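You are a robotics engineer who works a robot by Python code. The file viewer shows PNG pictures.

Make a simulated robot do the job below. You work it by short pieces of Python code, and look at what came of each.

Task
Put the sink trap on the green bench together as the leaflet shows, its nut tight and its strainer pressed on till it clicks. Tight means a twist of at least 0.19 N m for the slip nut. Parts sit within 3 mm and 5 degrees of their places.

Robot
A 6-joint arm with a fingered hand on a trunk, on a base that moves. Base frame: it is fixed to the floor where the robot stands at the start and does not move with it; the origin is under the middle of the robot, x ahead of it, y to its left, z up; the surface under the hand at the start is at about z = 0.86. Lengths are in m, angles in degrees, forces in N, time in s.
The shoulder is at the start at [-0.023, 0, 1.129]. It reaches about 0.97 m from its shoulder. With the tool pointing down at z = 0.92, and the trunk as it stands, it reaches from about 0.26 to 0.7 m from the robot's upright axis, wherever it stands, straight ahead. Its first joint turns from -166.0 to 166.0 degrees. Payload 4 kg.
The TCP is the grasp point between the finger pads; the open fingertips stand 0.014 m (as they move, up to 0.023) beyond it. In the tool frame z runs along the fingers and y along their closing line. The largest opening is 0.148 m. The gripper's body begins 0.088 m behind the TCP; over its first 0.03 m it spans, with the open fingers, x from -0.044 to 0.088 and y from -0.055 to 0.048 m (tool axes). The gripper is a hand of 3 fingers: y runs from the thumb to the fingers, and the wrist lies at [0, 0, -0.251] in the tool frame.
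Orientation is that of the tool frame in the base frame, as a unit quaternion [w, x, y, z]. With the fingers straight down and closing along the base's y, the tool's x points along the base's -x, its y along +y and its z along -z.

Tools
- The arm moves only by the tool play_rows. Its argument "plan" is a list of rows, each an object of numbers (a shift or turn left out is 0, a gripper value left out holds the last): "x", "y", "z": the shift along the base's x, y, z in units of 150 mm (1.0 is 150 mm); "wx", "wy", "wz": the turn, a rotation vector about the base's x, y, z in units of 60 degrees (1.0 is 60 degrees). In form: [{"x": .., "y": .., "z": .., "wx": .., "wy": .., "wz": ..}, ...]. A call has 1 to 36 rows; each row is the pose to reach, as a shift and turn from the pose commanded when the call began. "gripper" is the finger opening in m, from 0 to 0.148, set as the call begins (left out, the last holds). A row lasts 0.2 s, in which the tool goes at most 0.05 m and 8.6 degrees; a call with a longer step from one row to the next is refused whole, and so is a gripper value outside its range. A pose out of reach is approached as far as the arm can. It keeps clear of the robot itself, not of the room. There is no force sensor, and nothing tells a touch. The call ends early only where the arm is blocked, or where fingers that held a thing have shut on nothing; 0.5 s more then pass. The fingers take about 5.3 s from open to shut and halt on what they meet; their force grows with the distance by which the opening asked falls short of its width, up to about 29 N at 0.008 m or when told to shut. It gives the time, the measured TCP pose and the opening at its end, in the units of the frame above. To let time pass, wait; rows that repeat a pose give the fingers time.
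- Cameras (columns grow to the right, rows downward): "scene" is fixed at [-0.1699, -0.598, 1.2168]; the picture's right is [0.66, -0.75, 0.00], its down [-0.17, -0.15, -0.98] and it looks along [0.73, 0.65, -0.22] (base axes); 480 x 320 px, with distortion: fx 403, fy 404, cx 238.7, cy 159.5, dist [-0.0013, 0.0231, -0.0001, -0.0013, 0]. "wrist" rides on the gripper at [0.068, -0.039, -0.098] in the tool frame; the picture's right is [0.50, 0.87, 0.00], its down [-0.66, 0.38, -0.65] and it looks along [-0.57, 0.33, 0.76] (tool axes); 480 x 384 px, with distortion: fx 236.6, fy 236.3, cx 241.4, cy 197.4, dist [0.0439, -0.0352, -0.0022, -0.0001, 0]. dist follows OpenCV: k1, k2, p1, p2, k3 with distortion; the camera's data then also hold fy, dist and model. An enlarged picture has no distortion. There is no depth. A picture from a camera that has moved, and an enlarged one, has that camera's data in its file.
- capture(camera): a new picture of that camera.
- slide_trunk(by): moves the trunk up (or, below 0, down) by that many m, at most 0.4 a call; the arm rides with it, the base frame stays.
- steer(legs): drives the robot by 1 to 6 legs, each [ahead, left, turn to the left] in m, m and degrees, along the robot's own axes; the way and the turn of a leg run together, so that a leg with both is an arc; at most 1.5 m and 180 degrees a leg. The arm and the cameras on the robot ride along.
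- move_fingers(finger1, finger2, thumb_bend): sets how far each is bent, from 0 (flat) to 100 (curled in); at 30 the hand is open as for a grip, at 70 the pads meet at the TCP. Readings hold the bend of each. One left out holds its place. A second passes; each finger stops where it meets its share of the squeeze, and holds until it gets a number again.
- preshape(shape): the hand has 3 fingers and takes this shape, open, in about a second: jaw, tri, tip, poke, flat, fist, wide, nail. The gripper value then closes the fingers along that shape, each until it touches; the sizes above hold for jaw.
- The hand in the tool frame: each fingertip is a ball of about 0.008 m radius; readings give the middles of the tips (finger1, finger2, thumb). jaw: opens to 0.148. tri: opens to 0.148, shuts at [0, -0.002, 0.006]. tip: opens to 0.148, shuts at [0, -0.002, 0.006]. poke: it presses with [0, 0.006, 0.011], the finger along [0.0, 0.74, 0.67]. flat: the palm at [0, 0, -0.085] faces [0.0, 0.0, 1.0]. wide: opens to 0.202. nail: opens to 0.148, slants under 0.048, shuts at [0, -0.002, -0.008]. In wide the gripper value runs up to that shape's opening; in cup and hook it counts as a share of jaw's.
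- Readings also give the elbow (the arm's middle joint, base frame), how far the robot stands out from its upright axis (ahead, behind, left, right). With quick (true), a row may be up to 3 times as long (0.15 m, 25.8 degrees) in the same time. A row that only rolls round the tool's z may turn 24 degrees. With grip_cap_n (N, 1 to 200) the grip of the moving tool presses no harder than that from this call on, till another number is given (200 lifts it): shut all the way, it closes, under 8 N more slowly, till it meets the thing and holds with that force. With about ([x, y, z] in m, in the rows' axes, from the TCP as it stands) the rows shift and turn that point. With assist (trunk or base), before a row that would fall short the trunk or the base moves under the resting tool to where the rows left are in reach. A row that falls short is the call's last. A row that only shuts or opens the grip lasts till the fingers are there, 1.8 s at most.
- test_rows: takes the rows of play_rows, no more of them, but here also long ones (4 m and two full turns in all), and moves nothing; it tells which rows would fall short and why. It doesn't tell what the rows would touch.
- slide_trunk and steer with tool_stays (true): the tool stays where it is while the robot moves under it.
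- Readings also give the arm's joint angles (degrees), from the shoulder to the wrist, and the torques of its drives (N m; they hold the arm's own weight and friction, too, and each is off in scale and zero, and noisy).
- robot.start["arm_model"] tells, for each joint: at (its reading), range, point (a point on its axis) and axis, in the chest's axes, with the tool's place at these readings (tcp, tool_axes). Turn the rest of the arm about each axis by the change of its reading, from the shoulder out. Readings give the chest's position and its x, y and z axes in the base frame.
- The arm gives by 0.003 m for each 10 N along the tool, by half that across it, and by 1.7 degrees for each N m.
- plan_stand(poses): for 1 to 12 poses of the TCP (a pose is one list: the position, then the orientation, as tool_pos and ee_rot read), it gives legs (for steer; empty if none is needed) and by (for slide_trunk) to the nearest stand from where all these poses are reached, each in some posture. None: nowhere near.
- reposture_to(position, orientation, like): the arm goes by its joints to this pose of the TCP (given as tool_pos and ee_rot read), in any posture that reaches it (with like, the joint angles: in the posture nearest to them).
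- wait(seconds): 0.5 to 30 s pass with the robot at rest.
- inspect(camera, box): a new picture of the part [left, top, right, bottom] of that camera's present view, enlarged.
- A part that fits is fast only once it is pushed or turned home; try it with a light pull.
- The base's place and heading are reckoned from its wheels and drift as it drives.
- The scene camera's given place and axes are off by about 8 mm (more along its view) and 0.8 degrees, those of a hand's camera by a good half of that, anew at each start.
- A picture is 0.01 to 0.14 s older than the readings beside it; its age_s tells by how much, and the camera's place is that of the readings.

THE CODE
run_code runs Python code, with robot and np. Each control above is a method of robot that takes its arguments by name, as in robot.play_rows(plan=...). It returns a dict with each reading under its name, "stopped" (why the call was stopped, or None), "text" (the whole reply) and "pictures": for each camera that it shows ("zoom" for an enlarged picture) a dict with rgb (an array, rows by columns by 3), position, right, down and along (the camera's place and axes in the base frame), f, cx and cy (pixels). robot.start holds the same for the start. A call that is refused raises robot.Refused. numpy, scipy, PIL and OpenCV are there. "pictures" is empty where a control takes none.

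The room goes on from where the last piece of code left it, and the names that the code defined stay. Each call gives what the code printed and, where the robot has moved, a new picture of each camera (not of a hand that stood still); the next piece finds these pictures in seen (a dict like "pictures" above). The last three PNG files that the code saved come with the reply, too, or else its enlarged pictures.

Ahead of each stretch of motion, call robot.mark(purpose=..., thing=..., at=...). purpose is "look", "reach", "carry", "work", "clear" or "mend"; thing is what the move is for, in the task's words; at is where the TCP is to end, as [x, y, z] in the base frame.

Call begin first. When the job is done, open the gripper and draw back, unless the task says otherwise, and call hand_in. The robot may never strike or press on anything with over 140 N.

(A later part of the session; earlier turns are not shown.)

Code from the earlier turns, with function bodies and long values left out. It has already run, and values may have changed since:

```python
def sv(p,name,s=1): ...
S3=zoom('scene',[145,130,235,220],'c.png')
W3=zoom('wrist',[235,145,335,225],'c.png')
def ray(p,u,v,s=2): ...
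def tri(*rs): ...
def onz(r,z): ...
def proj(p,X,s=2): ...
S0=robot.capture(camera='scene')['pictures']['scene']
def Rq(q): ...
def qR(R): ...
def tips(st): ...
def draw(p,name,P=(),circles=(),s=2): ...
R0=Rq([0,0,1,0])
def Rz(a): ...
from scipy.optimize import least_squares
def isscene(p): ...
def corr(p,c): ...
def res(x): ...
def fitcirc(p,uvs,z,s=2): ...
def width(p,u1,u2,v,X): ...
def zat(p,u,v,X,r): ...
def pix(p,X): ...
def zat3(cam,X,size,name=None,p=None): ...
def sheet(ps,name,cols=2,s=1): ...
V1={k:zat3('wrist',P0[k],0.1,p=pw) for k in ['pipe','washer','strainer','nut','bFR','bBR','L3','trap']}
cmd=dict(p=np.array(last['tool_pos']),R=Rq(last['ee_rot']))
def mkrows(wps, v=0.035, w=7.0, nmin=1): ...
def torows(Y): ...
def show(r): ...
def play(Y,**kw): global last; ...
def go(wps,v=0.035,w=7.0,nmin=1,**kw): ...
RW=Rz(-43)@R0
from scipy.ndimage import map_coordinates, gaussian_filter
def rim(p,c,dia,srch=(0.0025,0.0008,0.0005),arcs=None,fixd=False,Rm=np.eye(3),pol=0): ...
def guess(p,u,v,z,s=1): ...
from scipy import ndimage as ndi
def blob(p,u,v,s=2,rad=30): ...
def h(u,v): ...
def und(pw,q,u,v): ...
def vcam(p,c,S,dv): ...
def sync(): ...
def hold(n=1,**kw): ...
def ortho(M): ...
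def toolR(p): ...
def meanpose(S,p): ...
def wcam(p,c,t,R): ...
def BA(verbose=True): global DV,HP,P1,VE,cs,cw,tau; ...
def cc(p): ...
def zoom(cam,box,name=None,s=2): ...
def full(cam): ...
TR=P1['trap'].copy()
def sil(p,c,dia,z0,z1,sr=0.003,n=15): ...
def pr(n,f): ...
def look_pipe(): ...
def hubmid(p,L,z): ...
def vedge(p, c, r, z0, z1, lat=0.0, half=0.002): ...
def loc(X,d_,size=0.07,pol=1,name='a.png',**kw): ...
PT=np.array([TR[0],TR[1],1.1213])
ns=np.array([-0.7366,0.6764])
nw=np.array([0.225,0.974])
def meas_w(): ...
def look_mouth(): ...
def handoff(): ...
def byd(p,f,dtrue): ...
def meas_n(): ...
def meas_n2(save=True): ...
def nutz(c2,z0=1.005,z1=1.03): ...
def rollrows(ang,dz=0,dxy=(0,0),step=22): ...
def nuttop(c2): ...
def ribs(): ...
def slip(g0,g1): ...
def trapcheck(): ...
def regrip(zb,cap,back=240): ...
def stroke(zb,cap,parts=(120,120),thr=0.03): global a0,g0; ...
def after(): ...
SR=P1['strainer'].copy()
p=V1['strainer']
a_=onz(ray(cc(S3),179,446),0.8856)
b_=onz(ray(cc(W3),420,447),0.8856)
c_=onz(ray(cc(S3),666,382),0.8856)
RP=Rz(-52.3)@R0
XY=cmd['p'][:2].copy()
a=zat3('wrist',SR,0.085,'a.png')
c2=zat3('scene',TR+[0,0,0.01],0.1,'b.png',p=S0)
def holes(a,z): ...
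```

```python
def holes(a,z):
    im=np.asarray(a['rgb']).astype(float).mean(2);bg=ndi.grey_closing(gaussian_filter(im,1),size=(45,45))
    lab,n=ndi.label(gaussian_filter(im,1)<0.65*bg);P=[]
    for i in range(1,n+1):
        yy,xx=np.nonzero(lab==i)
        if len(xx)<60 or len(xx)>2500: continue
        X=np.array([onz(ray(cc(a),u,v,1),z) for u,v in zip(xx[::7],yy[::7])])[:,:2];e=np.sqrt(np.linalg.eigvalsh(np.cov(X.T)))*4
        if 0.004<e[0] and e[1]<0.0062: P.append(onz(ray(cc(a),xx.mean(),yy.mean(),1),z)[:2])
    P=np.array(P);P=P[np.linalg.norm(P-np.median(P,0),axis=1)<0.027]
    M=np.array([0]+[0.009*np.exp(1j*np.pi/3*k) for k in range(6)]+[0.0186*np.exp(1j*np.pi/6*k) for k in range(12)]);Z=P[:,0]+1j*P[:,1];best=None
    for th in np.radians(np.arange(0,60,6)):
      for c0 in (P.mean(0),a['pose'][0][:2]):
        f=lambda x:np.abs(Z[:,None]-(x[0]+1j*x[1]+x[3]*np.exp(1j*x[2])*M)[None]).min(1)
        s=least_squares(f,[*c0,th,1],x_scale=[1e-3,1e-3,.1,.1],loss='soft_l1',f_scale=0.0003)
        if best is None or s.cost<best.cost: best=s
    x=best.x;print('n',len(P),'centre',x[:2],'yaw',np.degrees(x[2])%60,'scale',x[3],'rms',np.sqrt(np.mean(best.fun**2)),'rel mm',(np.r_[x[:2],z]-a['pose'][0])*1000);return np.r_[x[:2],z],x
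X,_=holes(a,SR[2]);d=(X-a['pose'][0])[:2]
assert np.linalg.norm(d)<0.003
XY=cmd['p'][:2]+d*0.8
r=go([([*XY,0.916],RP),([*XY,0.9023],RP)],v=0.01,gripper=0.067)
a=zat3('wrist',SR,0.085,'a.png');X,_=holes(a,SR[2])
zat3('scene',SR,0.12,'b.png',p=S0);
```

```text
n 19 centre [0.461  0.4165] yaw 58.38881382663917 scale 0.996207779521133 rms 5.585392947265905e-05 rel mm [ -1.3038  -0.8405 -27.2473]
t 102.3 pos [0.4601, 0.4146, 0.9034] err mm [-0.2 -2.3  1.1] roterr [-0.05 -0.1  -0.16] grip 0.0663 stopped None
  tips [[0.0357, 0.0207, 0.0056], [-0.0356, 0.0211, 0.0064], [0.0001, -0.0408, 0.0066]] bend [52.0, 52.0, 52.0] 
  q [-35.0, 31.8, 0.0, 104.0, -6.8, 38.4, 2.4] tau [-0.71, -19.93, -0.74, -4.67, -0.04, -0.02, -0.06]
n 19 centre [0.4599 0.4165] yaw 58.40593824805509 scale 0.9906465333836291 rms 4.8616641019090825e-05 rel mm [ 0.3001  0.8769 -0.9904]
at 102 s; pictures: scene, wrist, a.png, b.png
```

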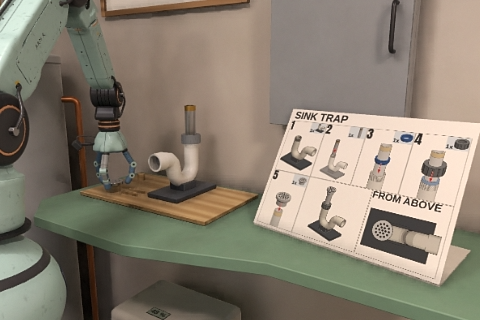

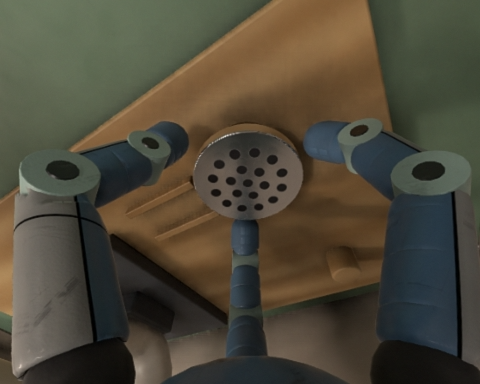

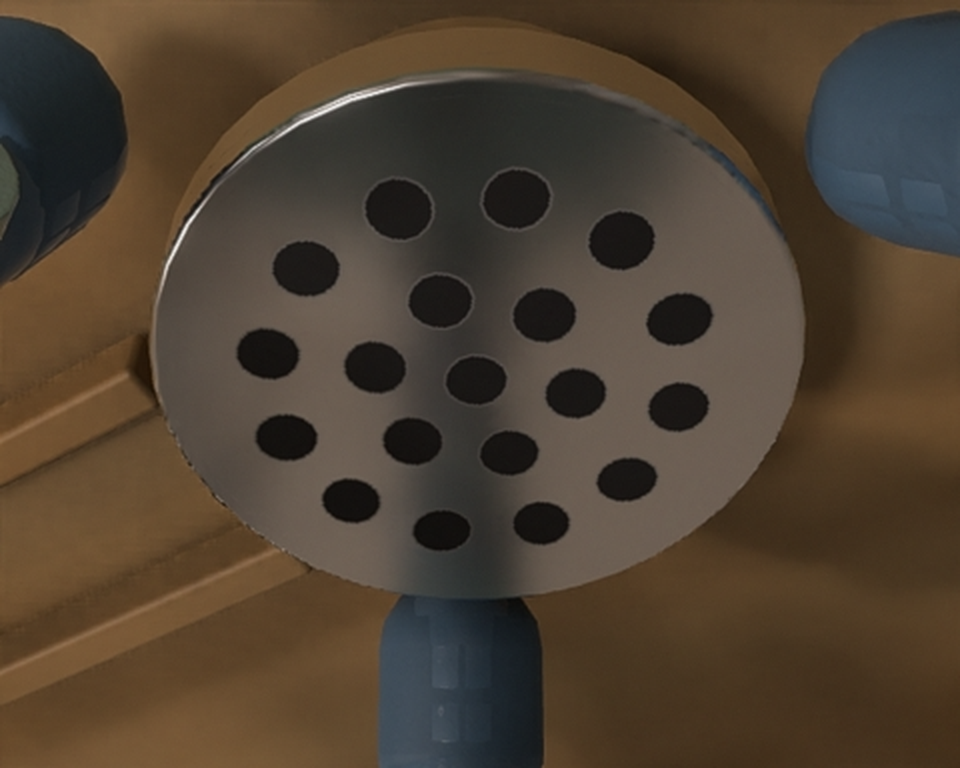

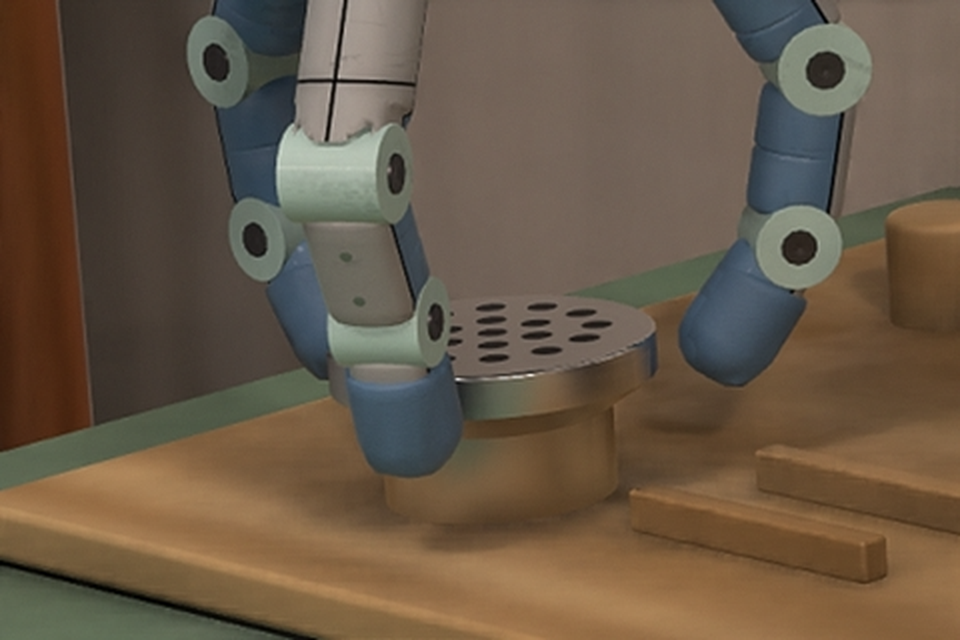

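```python
r=hold(1,gripper=0.0,grip_cap_n=14)
a=zat3('wrist',SR,0.085);X,x=holes(a,SR[2])
assert r['grip_width']>0.047
rel=(X-a['pose'][0])[:2]
robot.mark(purpose='carry',thing='strainer',at=[TR[0],TR[1],1.137])
XY2=TR[:2]+[0.0005,0.0005]-np.clip(rel,-0.002,0.002)
r=go([([*XY,0.94],RP),([0.48,0.40,1.07],Rz(-50)@R0),([0.575,0.30,1.18],RW),([*XY2,1.176],RW),([*XY2,1.158],RW)],v=0.03)
a=zat3('wrist',PT+[0,0,0.015],0.11,'a.png');c=zat3('scene',PT+[0,0,0.01],0.1,'b.png',p=S0)
```

```text
t 103.6 pos [0.4601, 0.4146, 0.9034] err mm [-0.2 -2.3  1.1] roterr [-0.05 -0.1  -0.16] grip 0.0516 stopped None
  tips [[0.0293, 0.017, 0.0066], [-0.029, 0.0168, 0.0062], [0.0001, -0.0326, 0.0056]] bend [56.0, 56.0, 56.0] 
  q [-35.0, 31.8, 0.0, 104.0, -6.8, 38.4, 2.4] tau [-0.78, -19.97, -0.88, -5.19, -0.04, 0.07, -0.09]
n 19 centre [0.4595 0.4161] yaw 58.17707157071602 scale 0.99505819735386 rms 8.59802553939614e-05 rel mm [ 0.0286  0.5239 -1.0452]
t 107.9 pos [0.6208, 0.2504, 1.1584] err mm [-1.8 -1.   0.4] roterr [ 0.08  0.21 -0.18] grip 0.0518 stopped None
  tips [[0.0293, 0.017, 0.0066], [-0.0291, 0.0169, 0.006], [0.0001, -0.0326, 0.0056]] bend [56.0, 56.0, 56.0] 
  q [-12.6, 26.7, 0.0, 63.9, -1.5, 82.1, -34.0] tau [-0.16, -21.5, -0.91, -6.79, -0.11, 0.0, -0.03]
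at 108 s; pictures: scene, wrist, a.png, b.png
```

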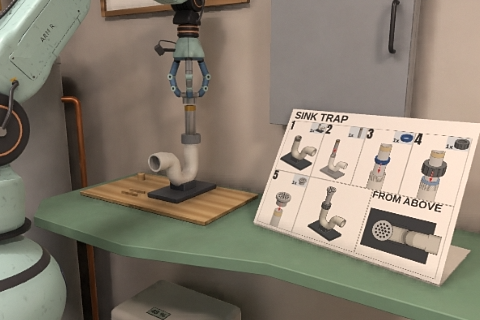

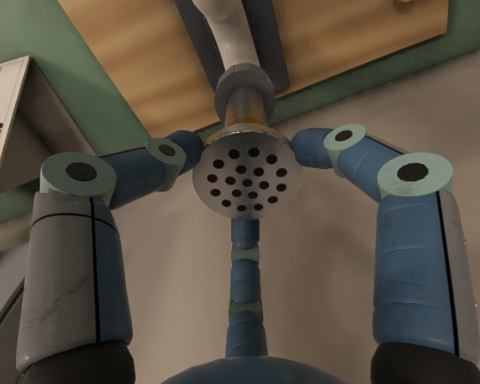

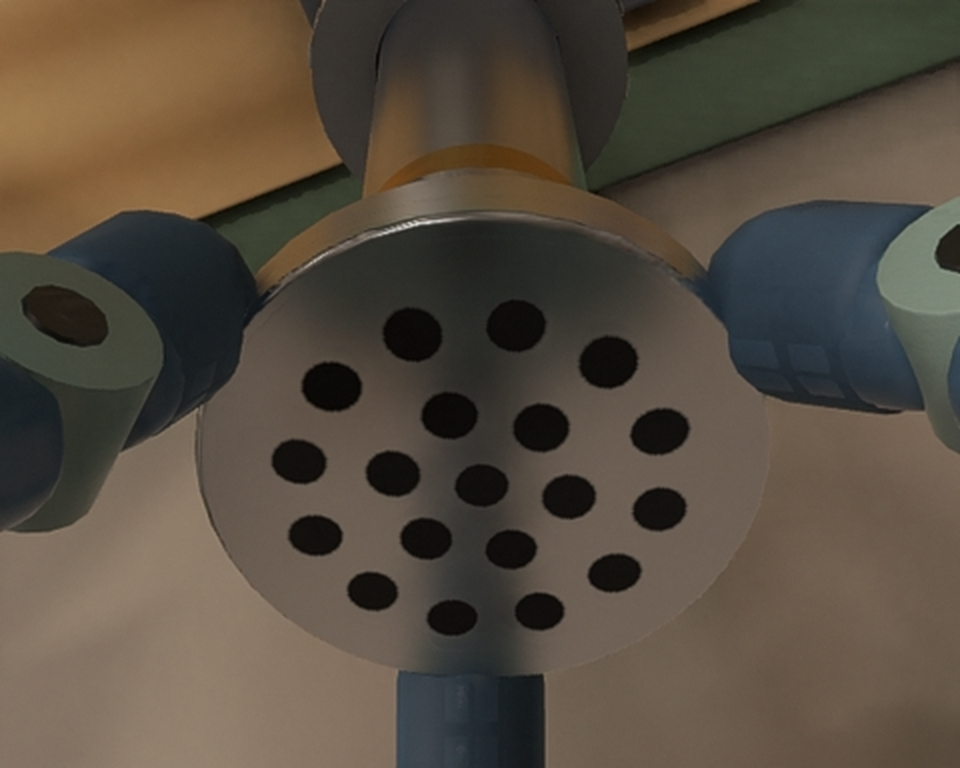

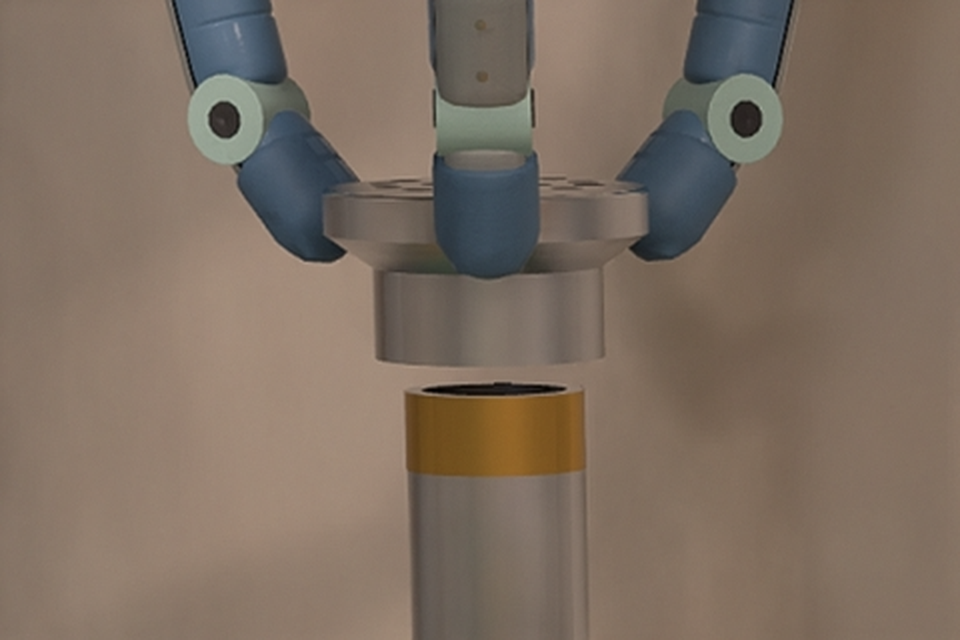

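```python
def meas_s(band=True):
    pw=full('wrist');t,R=pw['pose']
    a=zat3('wrist',t+[0,0,-0.002],0.085,p=pw);b=zat3('wrist',[TR[0],TR[1],1.07],0.085,p=pw);c=zat3('scene',PT+[0,0,0.01],0.1,'b.png',p=S0)
    zb=np.mean([vedge(c,TR,0.0205,t[2]-0.0345,t[2]-0.029,lat=l,half=0.0005) for l in (0.0185,-0.018)])
    t=t+[0,0,zb+0.0316-t[2]];a['pose']=b['pose']=(t,R)
    X,x=holes(a,t[2]-0.0015)
    fn=rim(b,[TR[0],TR[1],1.0384],0.0547,arcs=[(70,265)],srch=(0.002,0.001,0.0005))
    f1=rim(b,[*fn['c'][:2],1.107],0.0319,arcs=[(128,206)],srch=(0.0012,0.0008,0.0005),fixd=True)
    sp=sil(b,TR,0.0319,1.06,1.08,n=9)
    s1=sil(c,TR,0.0319,1.09,1.104);s2=sil(c,TR,0.041,zb+0.002,zb+0.012)
    d=np.linalg.solve([nw,ns],[(X-fn['c'])[:2]@nw,s2['off']-s1['off']])
    print('zb',zb,'vs nut',(X-fn['c'])[:2]*1000,fn['d'],'vs band',(X-f1['c'])[:2]*1000,'lat vs pipe',((X-TR)[:2]@sp['n']-sp['off'])*1000,'scene',(s2['off']-s1['off'])*1000,'joint',d*1000)
    sheet([fn['im'],f1['im']],'a.png');return d
d=meas_s()
```

```text
n 19 centre [0.6209 0.2509] yaw 7.628045661823936 scale 0.999083728114019 rms 8.358065342532624e-05 rel mm [ 0.3439  0.6195 -1.5   ]
zb 1.1269248903569364 vs nut [ 0.3834 -0.1973] 0.054959057039360576 vs band [-0.836  -0.1771] lat vs pipe -0.30532994309082867 scene 0.65 joint [-0.8104  0.0784]
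at 108 s; pictures: b.png, a.png
```

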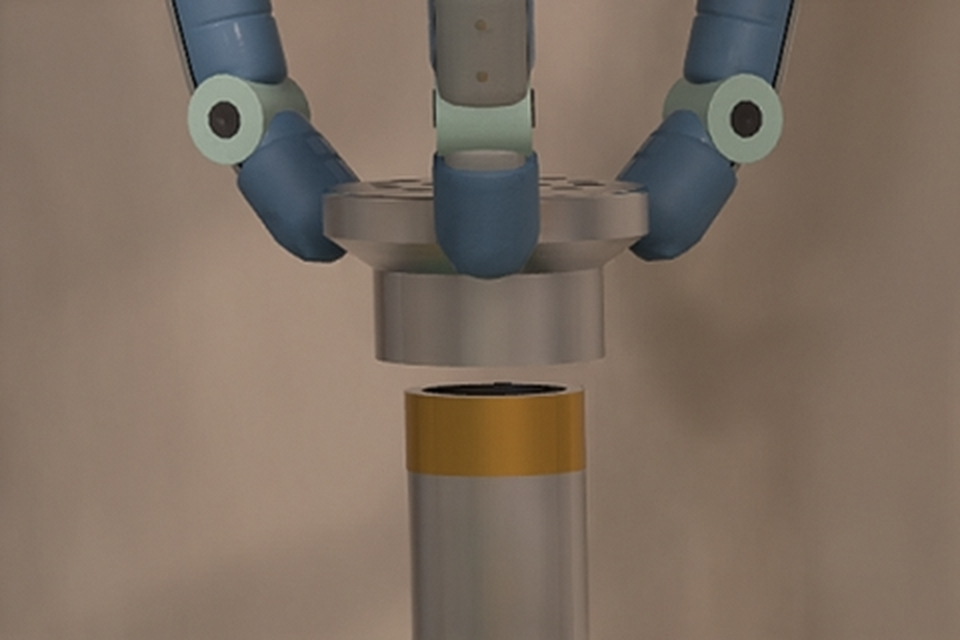

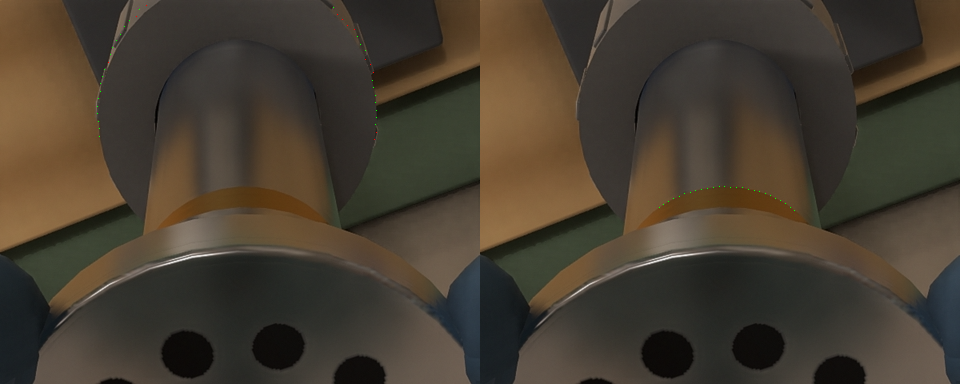

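```python
r=play(np.array([[0.0007,0.0001,z,0,0,0] for z in (-0.002,-0.0038)]))
d=meas_s()
if np.linalg.norm(d)<0.0005:
    r=play(np.array([[-d[0]*0.5,-d[1]*0.5,z,0,0,0] for z in (-0.001,-0.0025,-0.004,-0.0055,-0.007)]))
    a=zat3('wrist',PT+[0,0,0.015],0.11,'a.png');c=zat3('scene',PT+[0,0,0.01],0.1,'b.png',p=S0)
```

```text
t 108.7 pos [0.6228, 0.2502, 1.1555] err mm [-0.5 -1.3  1.3] roterr [ 0.15  0.06 -0.18] grip 0.0518 stopped None
  tips [[0.0293, 0.017, 0.0066], [-0.0291, 0.0169, 0.006], [0.0001, -0.0326, 0.0056]] bend [56.0, 56.0, 56.0] 
  q [-12.6, 27.0, 0.0, 64.0, -1.5, 81.8, -34.1] tau [0.02, -21.18, -0.97, -6.72, -0.09, 0.03, -0.11]
n 19 centre [0.6235 0.2512] yaw 7.626956367159224 scale 0.9996067124583289 rms 9.002898755303905e-05 rel mm [ 0.3512  0.6219 -1.5   ]
zb 1.1234269048953847 vs nut [ 0.7031 -0.3462] 0.054962193110099714 vs band [ 0.7339 -0.4258] lat vs pipe -0.3060711348091869 scene -0.525 joint [ 0.4487 -0.2875]
at 109 s; pictures: scene, wrist, b.png, a.png
```

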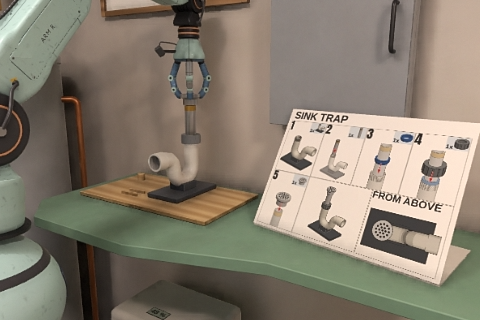

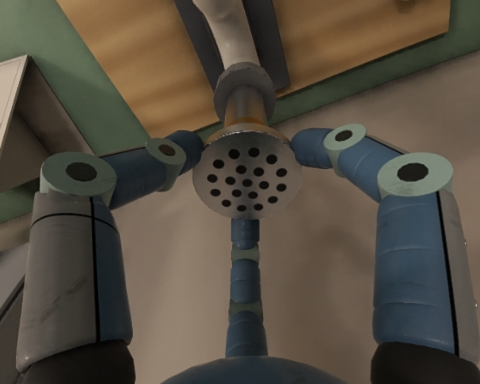

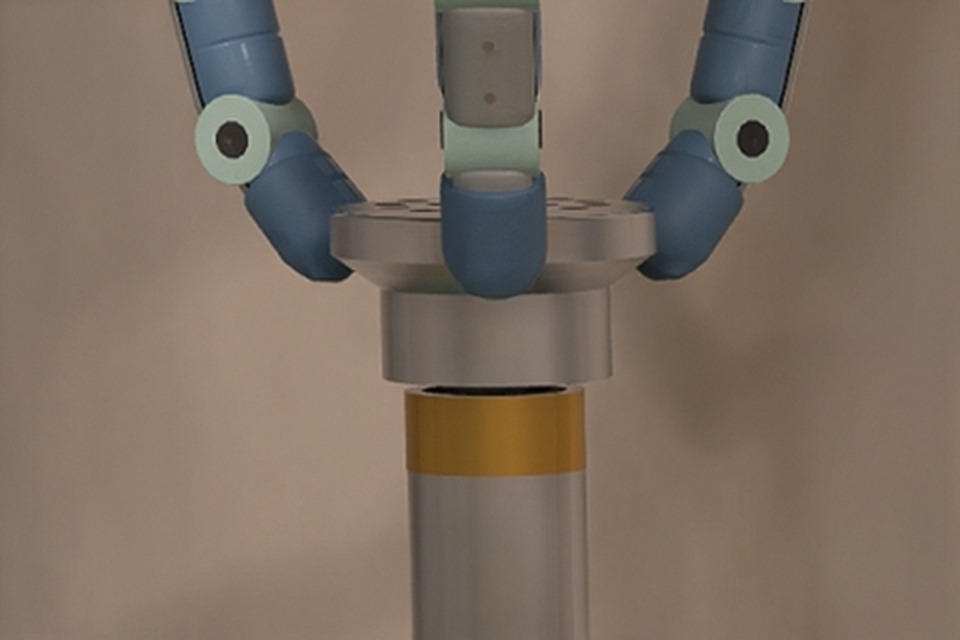

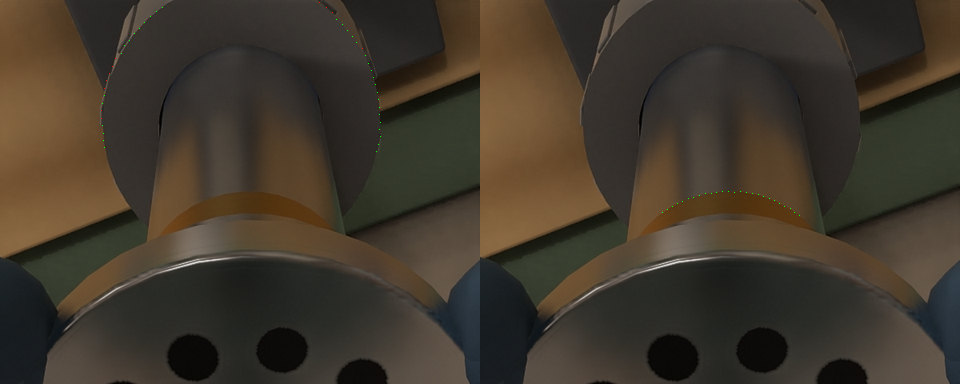

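```python
r=play(np.array([[-0.0003,0.0003,z,0,0,0] for z in (-0.0005,-0.0015,-0.003,-0.0045,-0.006,-0.007)]))
def look_s():
    a=zat3('wrist',PT+[0,0,0.015],0.11,'a.png');c=zat3('scene',PT+[0,0,0.01],0.1,'b.png',p=S0);t=a['pose'][0]
    print('sleeve bottom',[round(float(vedge(c,TR,0.0205,1.100,min(1.1225,t[2]-0.026),lat=l,half=0.0005)),5) for l in (0.0182,-0.0182)]);return a,c
a,c=look_s()
```

```text
t 110.2 pos [0.622, 0.2515, 1.1481] err mm [-1.  -0.3  0.9] roterr [ 0.04  0.11 -0.18] grip 0.0519 stopped None
  tips [[0.0305, 0.0186, 0.006], [-0.0289, 0.0183, 0.0058], [0.0001, -0.0323, 0.0053]] bend [56.0, 56.0, 56.0] 
  q [-12.7, 27.0, 0.0, 65.2, -1.6, 80.6, -33.9] tau [-0.02, -20.75, -1.03, -6.88, -0.01, 0.05, -0.11]
sleeve bottom [1.1168, 1.117]
at 110 s; pictures: scene, wrist, a.png, b.png
```

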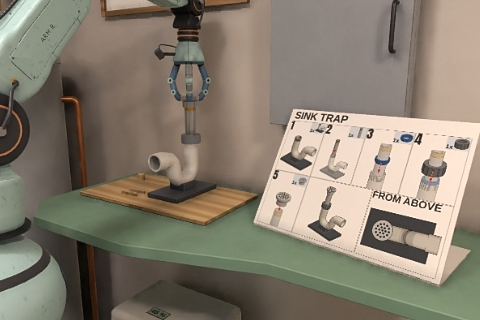

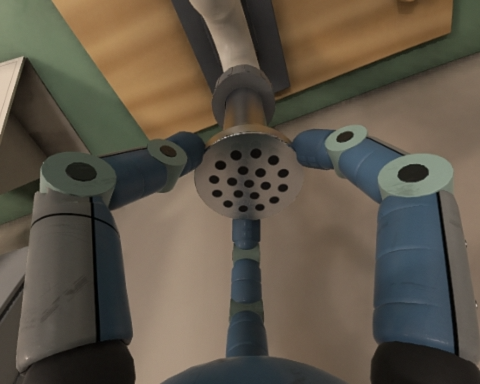

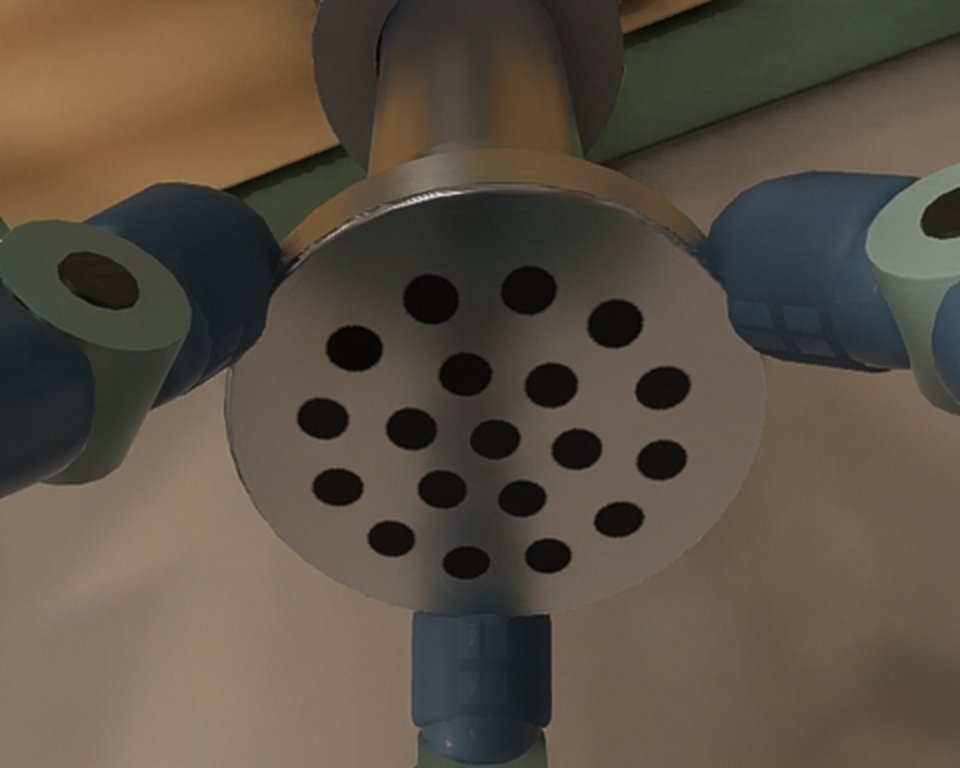

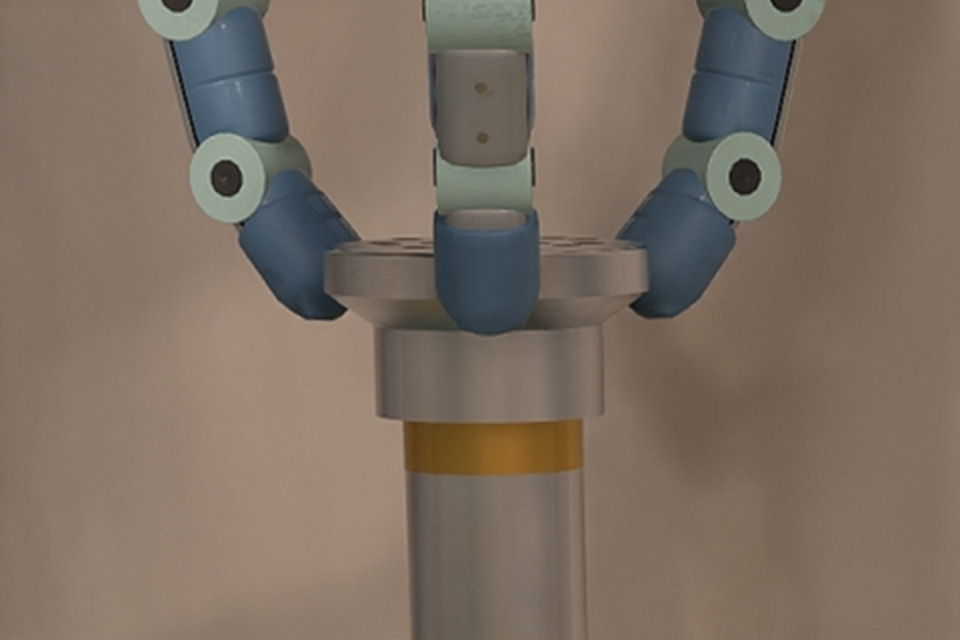

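```python
robot.mark(purpose='work',thing='strainer',at=[TR[0],TR[1],1.137])
r=play(np.array([[0.0003,-0.0003,z,0,0,0] for z in (-0.002,-0.005,-0.008,-0.011,-0.0135,-0.016)]),gripper=0.0,grip_cap_n=200)
a,c=look_s()
```

```text
t 111.7 pos [0.6219, 0.2507, 1.1378] err mm [-1.4 -0.8  6.6] roterr [ 0.21 -0.08 -0.18] grip 0.0518 stopped None
  tips [[0.0296, 0.0179, 0.006], [-0.0284, 0.0184, 0.0061], [-0.0004, -0.0307, 0.0048]] bend [56.0, 57.0, 56.0] 
  q [-12.5, 27.2, 0.0, 66.9, -1.5, 78.6, -34.0] tau [0.12, -15.83, -0.9, -4.13, 0.03, -0.17, -0.08]
sleeve bottom [1.1057, 1.10505]
at 112 s; pictures: scene, wrist, a.png, b.png
```

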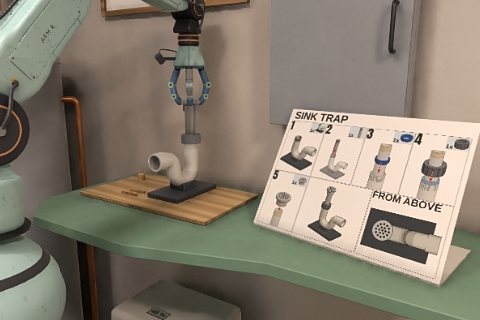

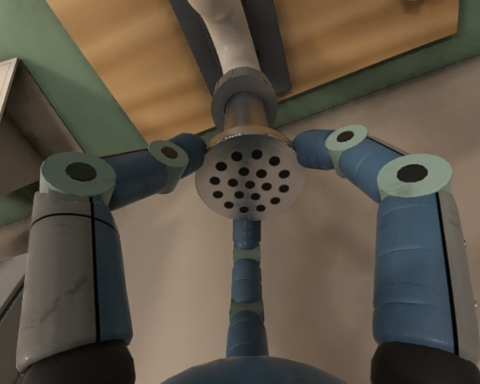

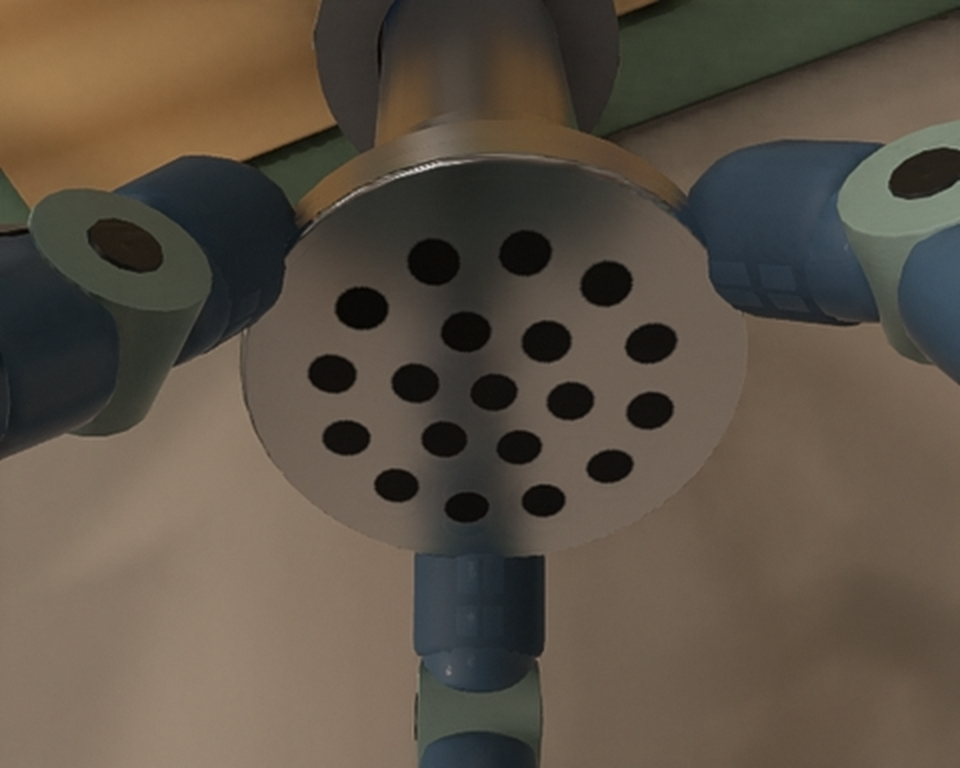

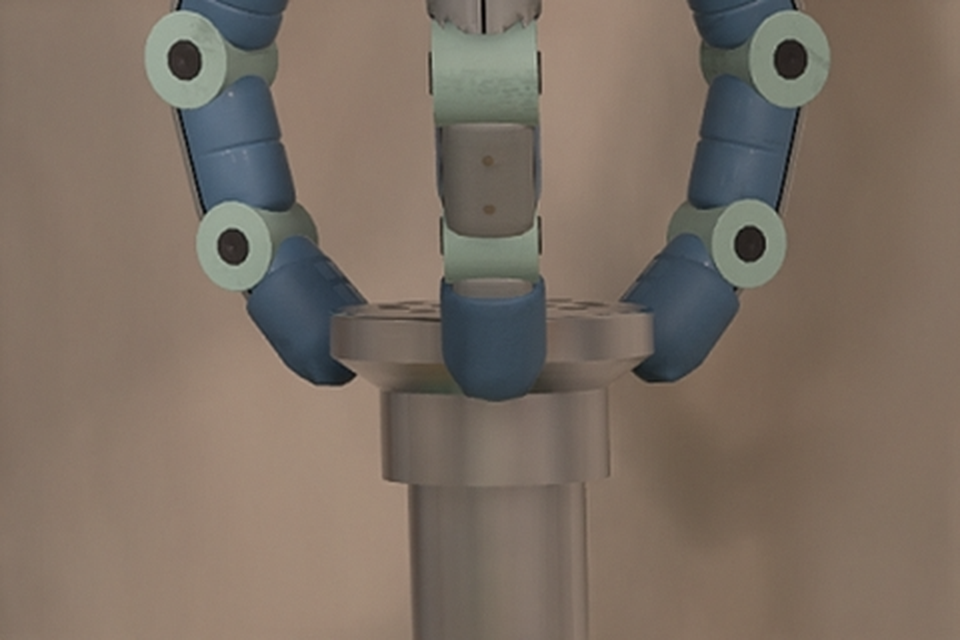

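```python
def sb(c): return round(float(vedge(c,TR,0.0205,1.097,1.112,lat=0.0182,half=0.001)),5)
print(sb(c))
r=play(np.array([[0,0,z,0,0,0] for z in (-0.002,-0.004,-0.006)]))
a,c=look_s();print(sb(c))
```

```text
1.1057
t 112.6 pos [0.623, 0.2494, 1.1351] err mm [-0.3 -2.1  9.9] roterr [ 0.24 -0.34 -0.18] grip 0.0527 stopped None
  tips [[0.0294, 0.0186, 0.0051], [-0.0282, 0.0167, 0.0048], [-0.0004, -0.0307, 0.0048]] bend [56.0, 57.0, 56.0] 
  q [-12.4, 27.1, 0.0, 67.3, -1.4, 78.0, -34.1] tau [-0.28, -8.17, -0.86, -0.61, 0.16, -0.11, -0.08]
sleeve bottom [1.1053, 1.1053]
1.10525
at 113 s; pictures: scene, wrist, a.png, b.png
```

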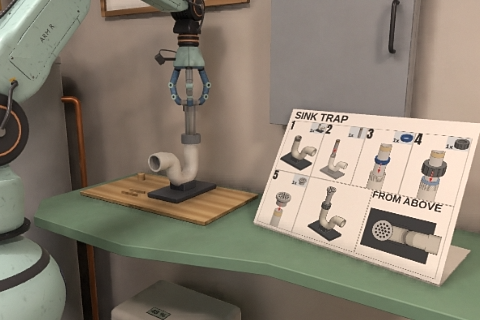

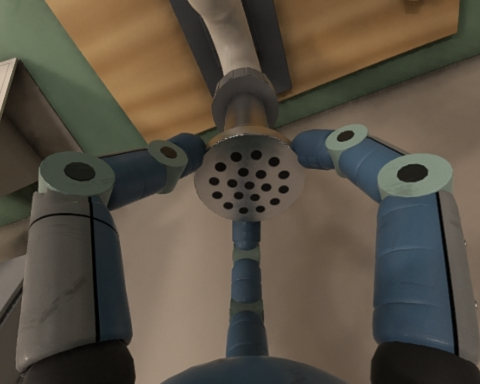

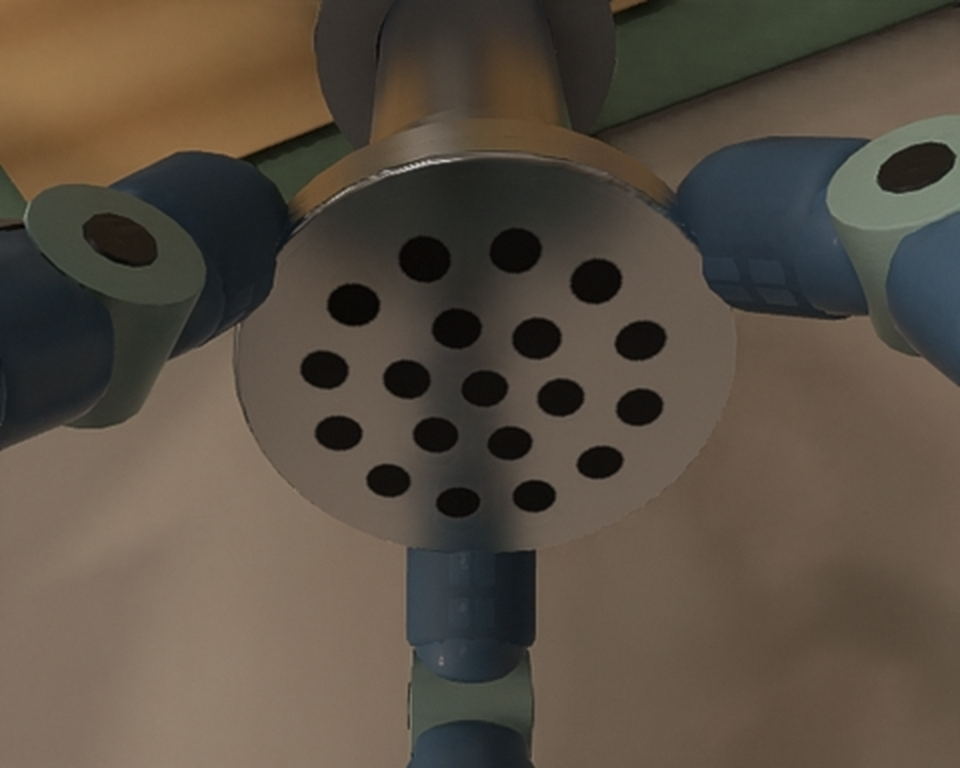

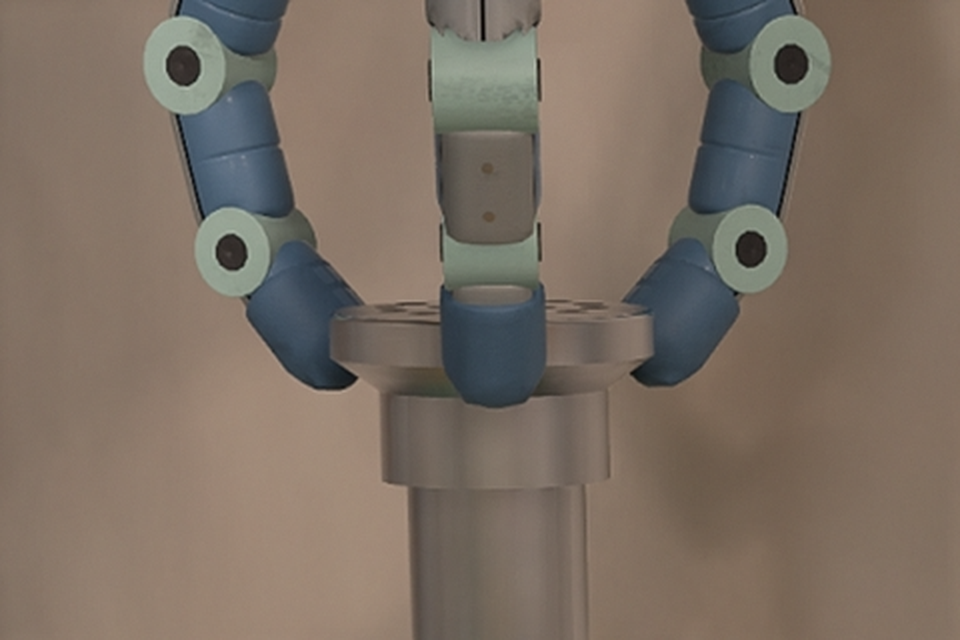

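```python
dz=1.1378-cmd['p'][2]
r=play(np.array([[0,0,dz*k,0,0,0] for k in (0.3,0.6,0.85,1.0)]))
a,c=look_s();print(sb(c));c2=zat3('scene',TR+[0,0,0.01],0.1,'c.png',p=S0);print(nuttop(c2))
```

```text
t 113.7 pos [0.6226, 0.251, 1.1377] err mm [-0.7 -0.5 -0.1] roterr [ 0.    0.   -0.18] grip 0.0527 stopped None
  tips [[0.0287, 0.0167, 0.005], [-0.0282, 0.0167, 0.0048], [0.001, -0.0325, 0.0042]] bend [56.0, 57.0, 56.0] 
  q [-12.6, 27.1, 0.0, 66.7, -1.6, 79.0, -34.0] tau [0.37, -21.09, -0.91, -7.54, -0.09, 0.13, -0.09]
sleeve bottom [1.1069, 1.1072]
1.10695
[1.0124, 1.0124]
at 114 s; pictures: scene, wrist, a.png, b.png, c.png
```

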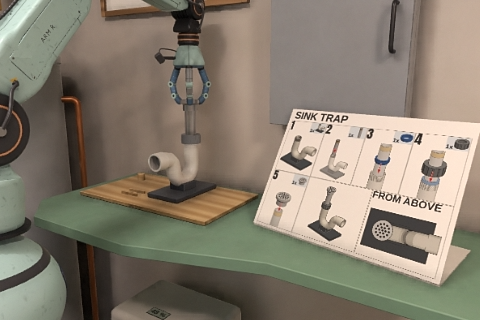

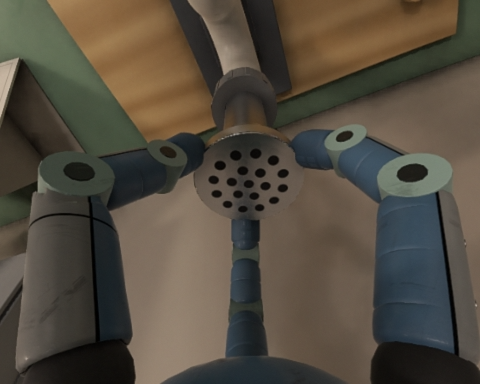

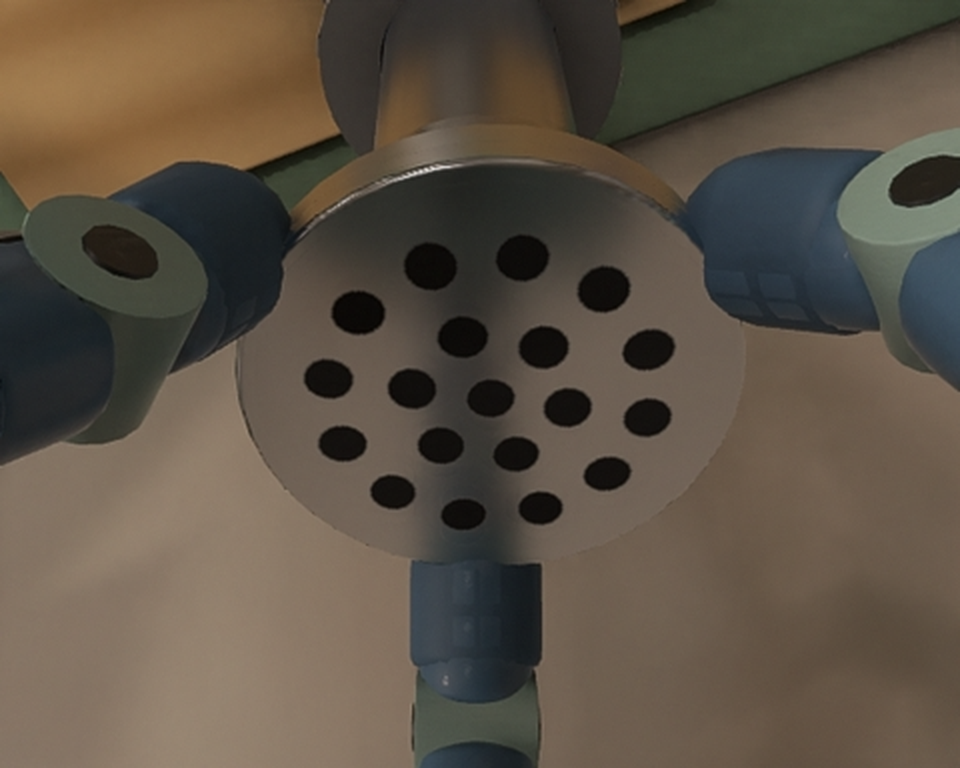

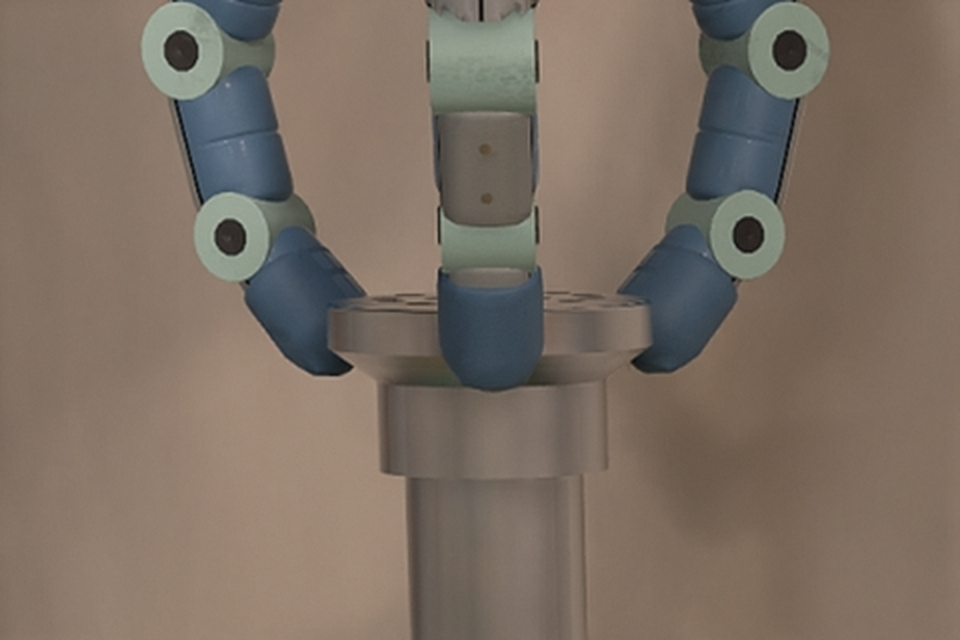

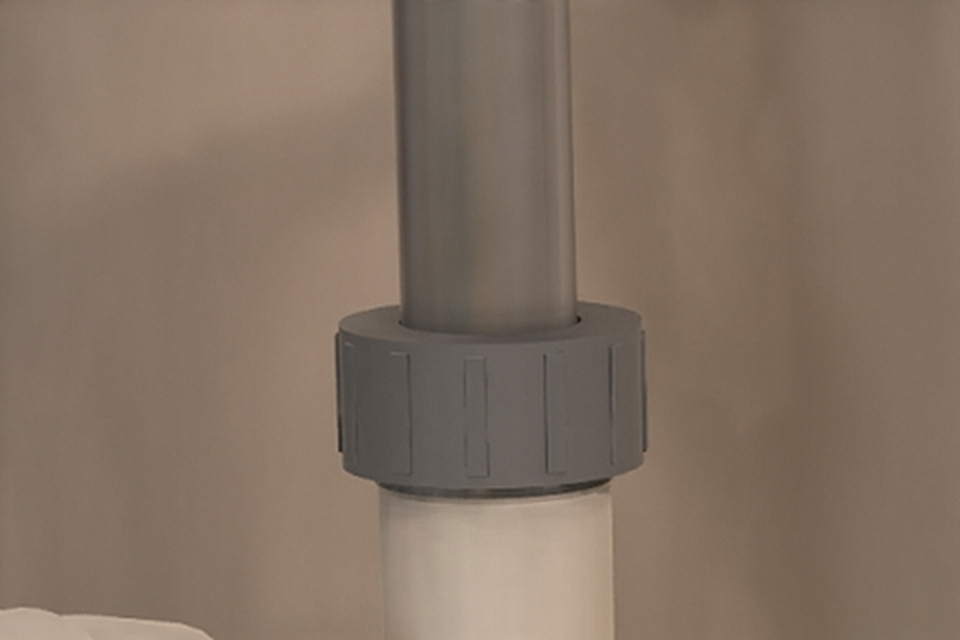

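```python
def band_look():
    u,v,_=pix(S0,[TR[0],TR[1],1.107]);cs_=[zoom('scene',[int(u-15),int(v-10),int(u+15),int(v+10)]) for _ in range(4)]
    c3=dict(cs_[0]);c3['rgb']=np.mean([q['rgb'] for q in cs_],0);sv(c3,'a.png',2)
    pr('sleeve',sil(c3,TR,0.041,1.110,1.120,sr=0.002));pr('pipe',sil(c3,TR,0.0319,1.088,1.104,sr=0.002))
    q=cc(c3);vv=TR-q['position'];vv[2]=0;vv/=np.linalg.norm(vv)
    for z in np.arange(1.1055,1.1092,0.0004):
        uu,vv_=proj(q,np.array([TR[0],TR[1],z])-0.016*vv,1)[0];print(round(z,4),c3['rgb'][int(round(vv_)),int(uu)-25:int(uu)+25].mean(0).round())
band_look()
```

```text
sleeve {'n': array([-0.7366,  0.6764]), 'off': np.float64(0.00028), 'off0': np.float64(0.00017), 'off1': np.float64(0.00029), 'tilt': np.float64(0.70518), 'd': np.float64(0.04073), 'ok': np.float64(0.86667)}
pipe {'n': array([-0.7366,  0.6764]), 'off': np.float64(0.00023), 'off0': np.float64(0.00017), 'off1': np.float64(0.00032), 'tilt': np.float64(0.56401), 'd': np.float64(0.0316), 'ok': np.float64(1.0)}
1.1055 [120. 108.  97.]
1.1059 [119. 107.  95.]
1.1063 [118. 106.  94.]
1.1067 [119. 107.  96.]
1.1071 [126. 114. 103.]
1.1075 [127. 114. 103.]
1.1079 [127. 114. 102.]
1.1083 [127. 114. 103.]
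1.1087 [127. 114. 102.]
1.1091 [127. 115. 103.]
at 114 s; pictures: a.png
```

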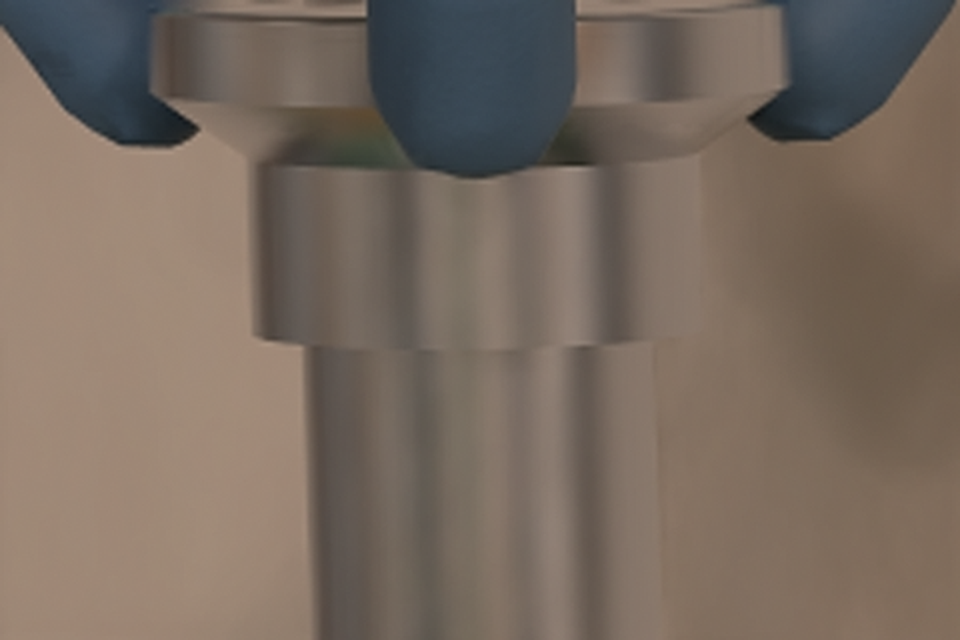

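```python
r=play(np.array([[0,0,0.001,0,0,0]]))
band_look();c=zat3('scene',PT+[0,0,0.01],0.1,'b.png',p=S0);print(sb(c))
```

```text
t 114.2 pos [0.6226, 0.2503, 1.1398] err mm [-0.7 -1.2  1. ] roterr [ 0.    0.   -0.18] grip 0.0527 stopped None
  tips [[0.0287, 0.0167, 0.005], [-0.0282, 0.0167, 0.0048], [0.001, -0.0325, 0.0042]] bend [56.0, 57.0, 56.0] 
  q [-12.6, 27.1, 0.0, 66.4, -1.6, 79.3, -34.0] tau [0.03, -21.73, -0.84, -7.43, -0.06, 0.1, -0.06]
sleeve {'n': array([-0.7366,  0.6764]), 'off': np.float64(0.0), 'off0': np.float64(-1e-05), 'off1': np.float64(2e-05), 'tilt': np.float64(0.19576), 'd': np.float64(0.04073), 'ok': np.float64(1.0)}
pipe {'n': array([-0.7366,  0.6764]), 'off': np.float64(0.0), 'off0': np.float64(0.0), 'off1': np.float64(0.0), 'tilt': np.float64(-0.00292), 'd': np.float64(0.0317), 'ok': np.float64(0.8)}
1.1055 [122. 110. 100.]
1.1059 [121. 109.  99.]
1.1063 [121. 109.  98.]
1.1067 [120. 108.  97.]
1.1071 [118. 107.  96.]
1.1075 [118. 106.  95.]
1.1079 [118. 107.  96.]
1.1083 [123. 111. 100.]
1.1087 [128. 115. 104.]
1.1091 [127. 115. 103.]
1.1084
at 114 s; pictures: scene, wrist, a.png, b.png
```

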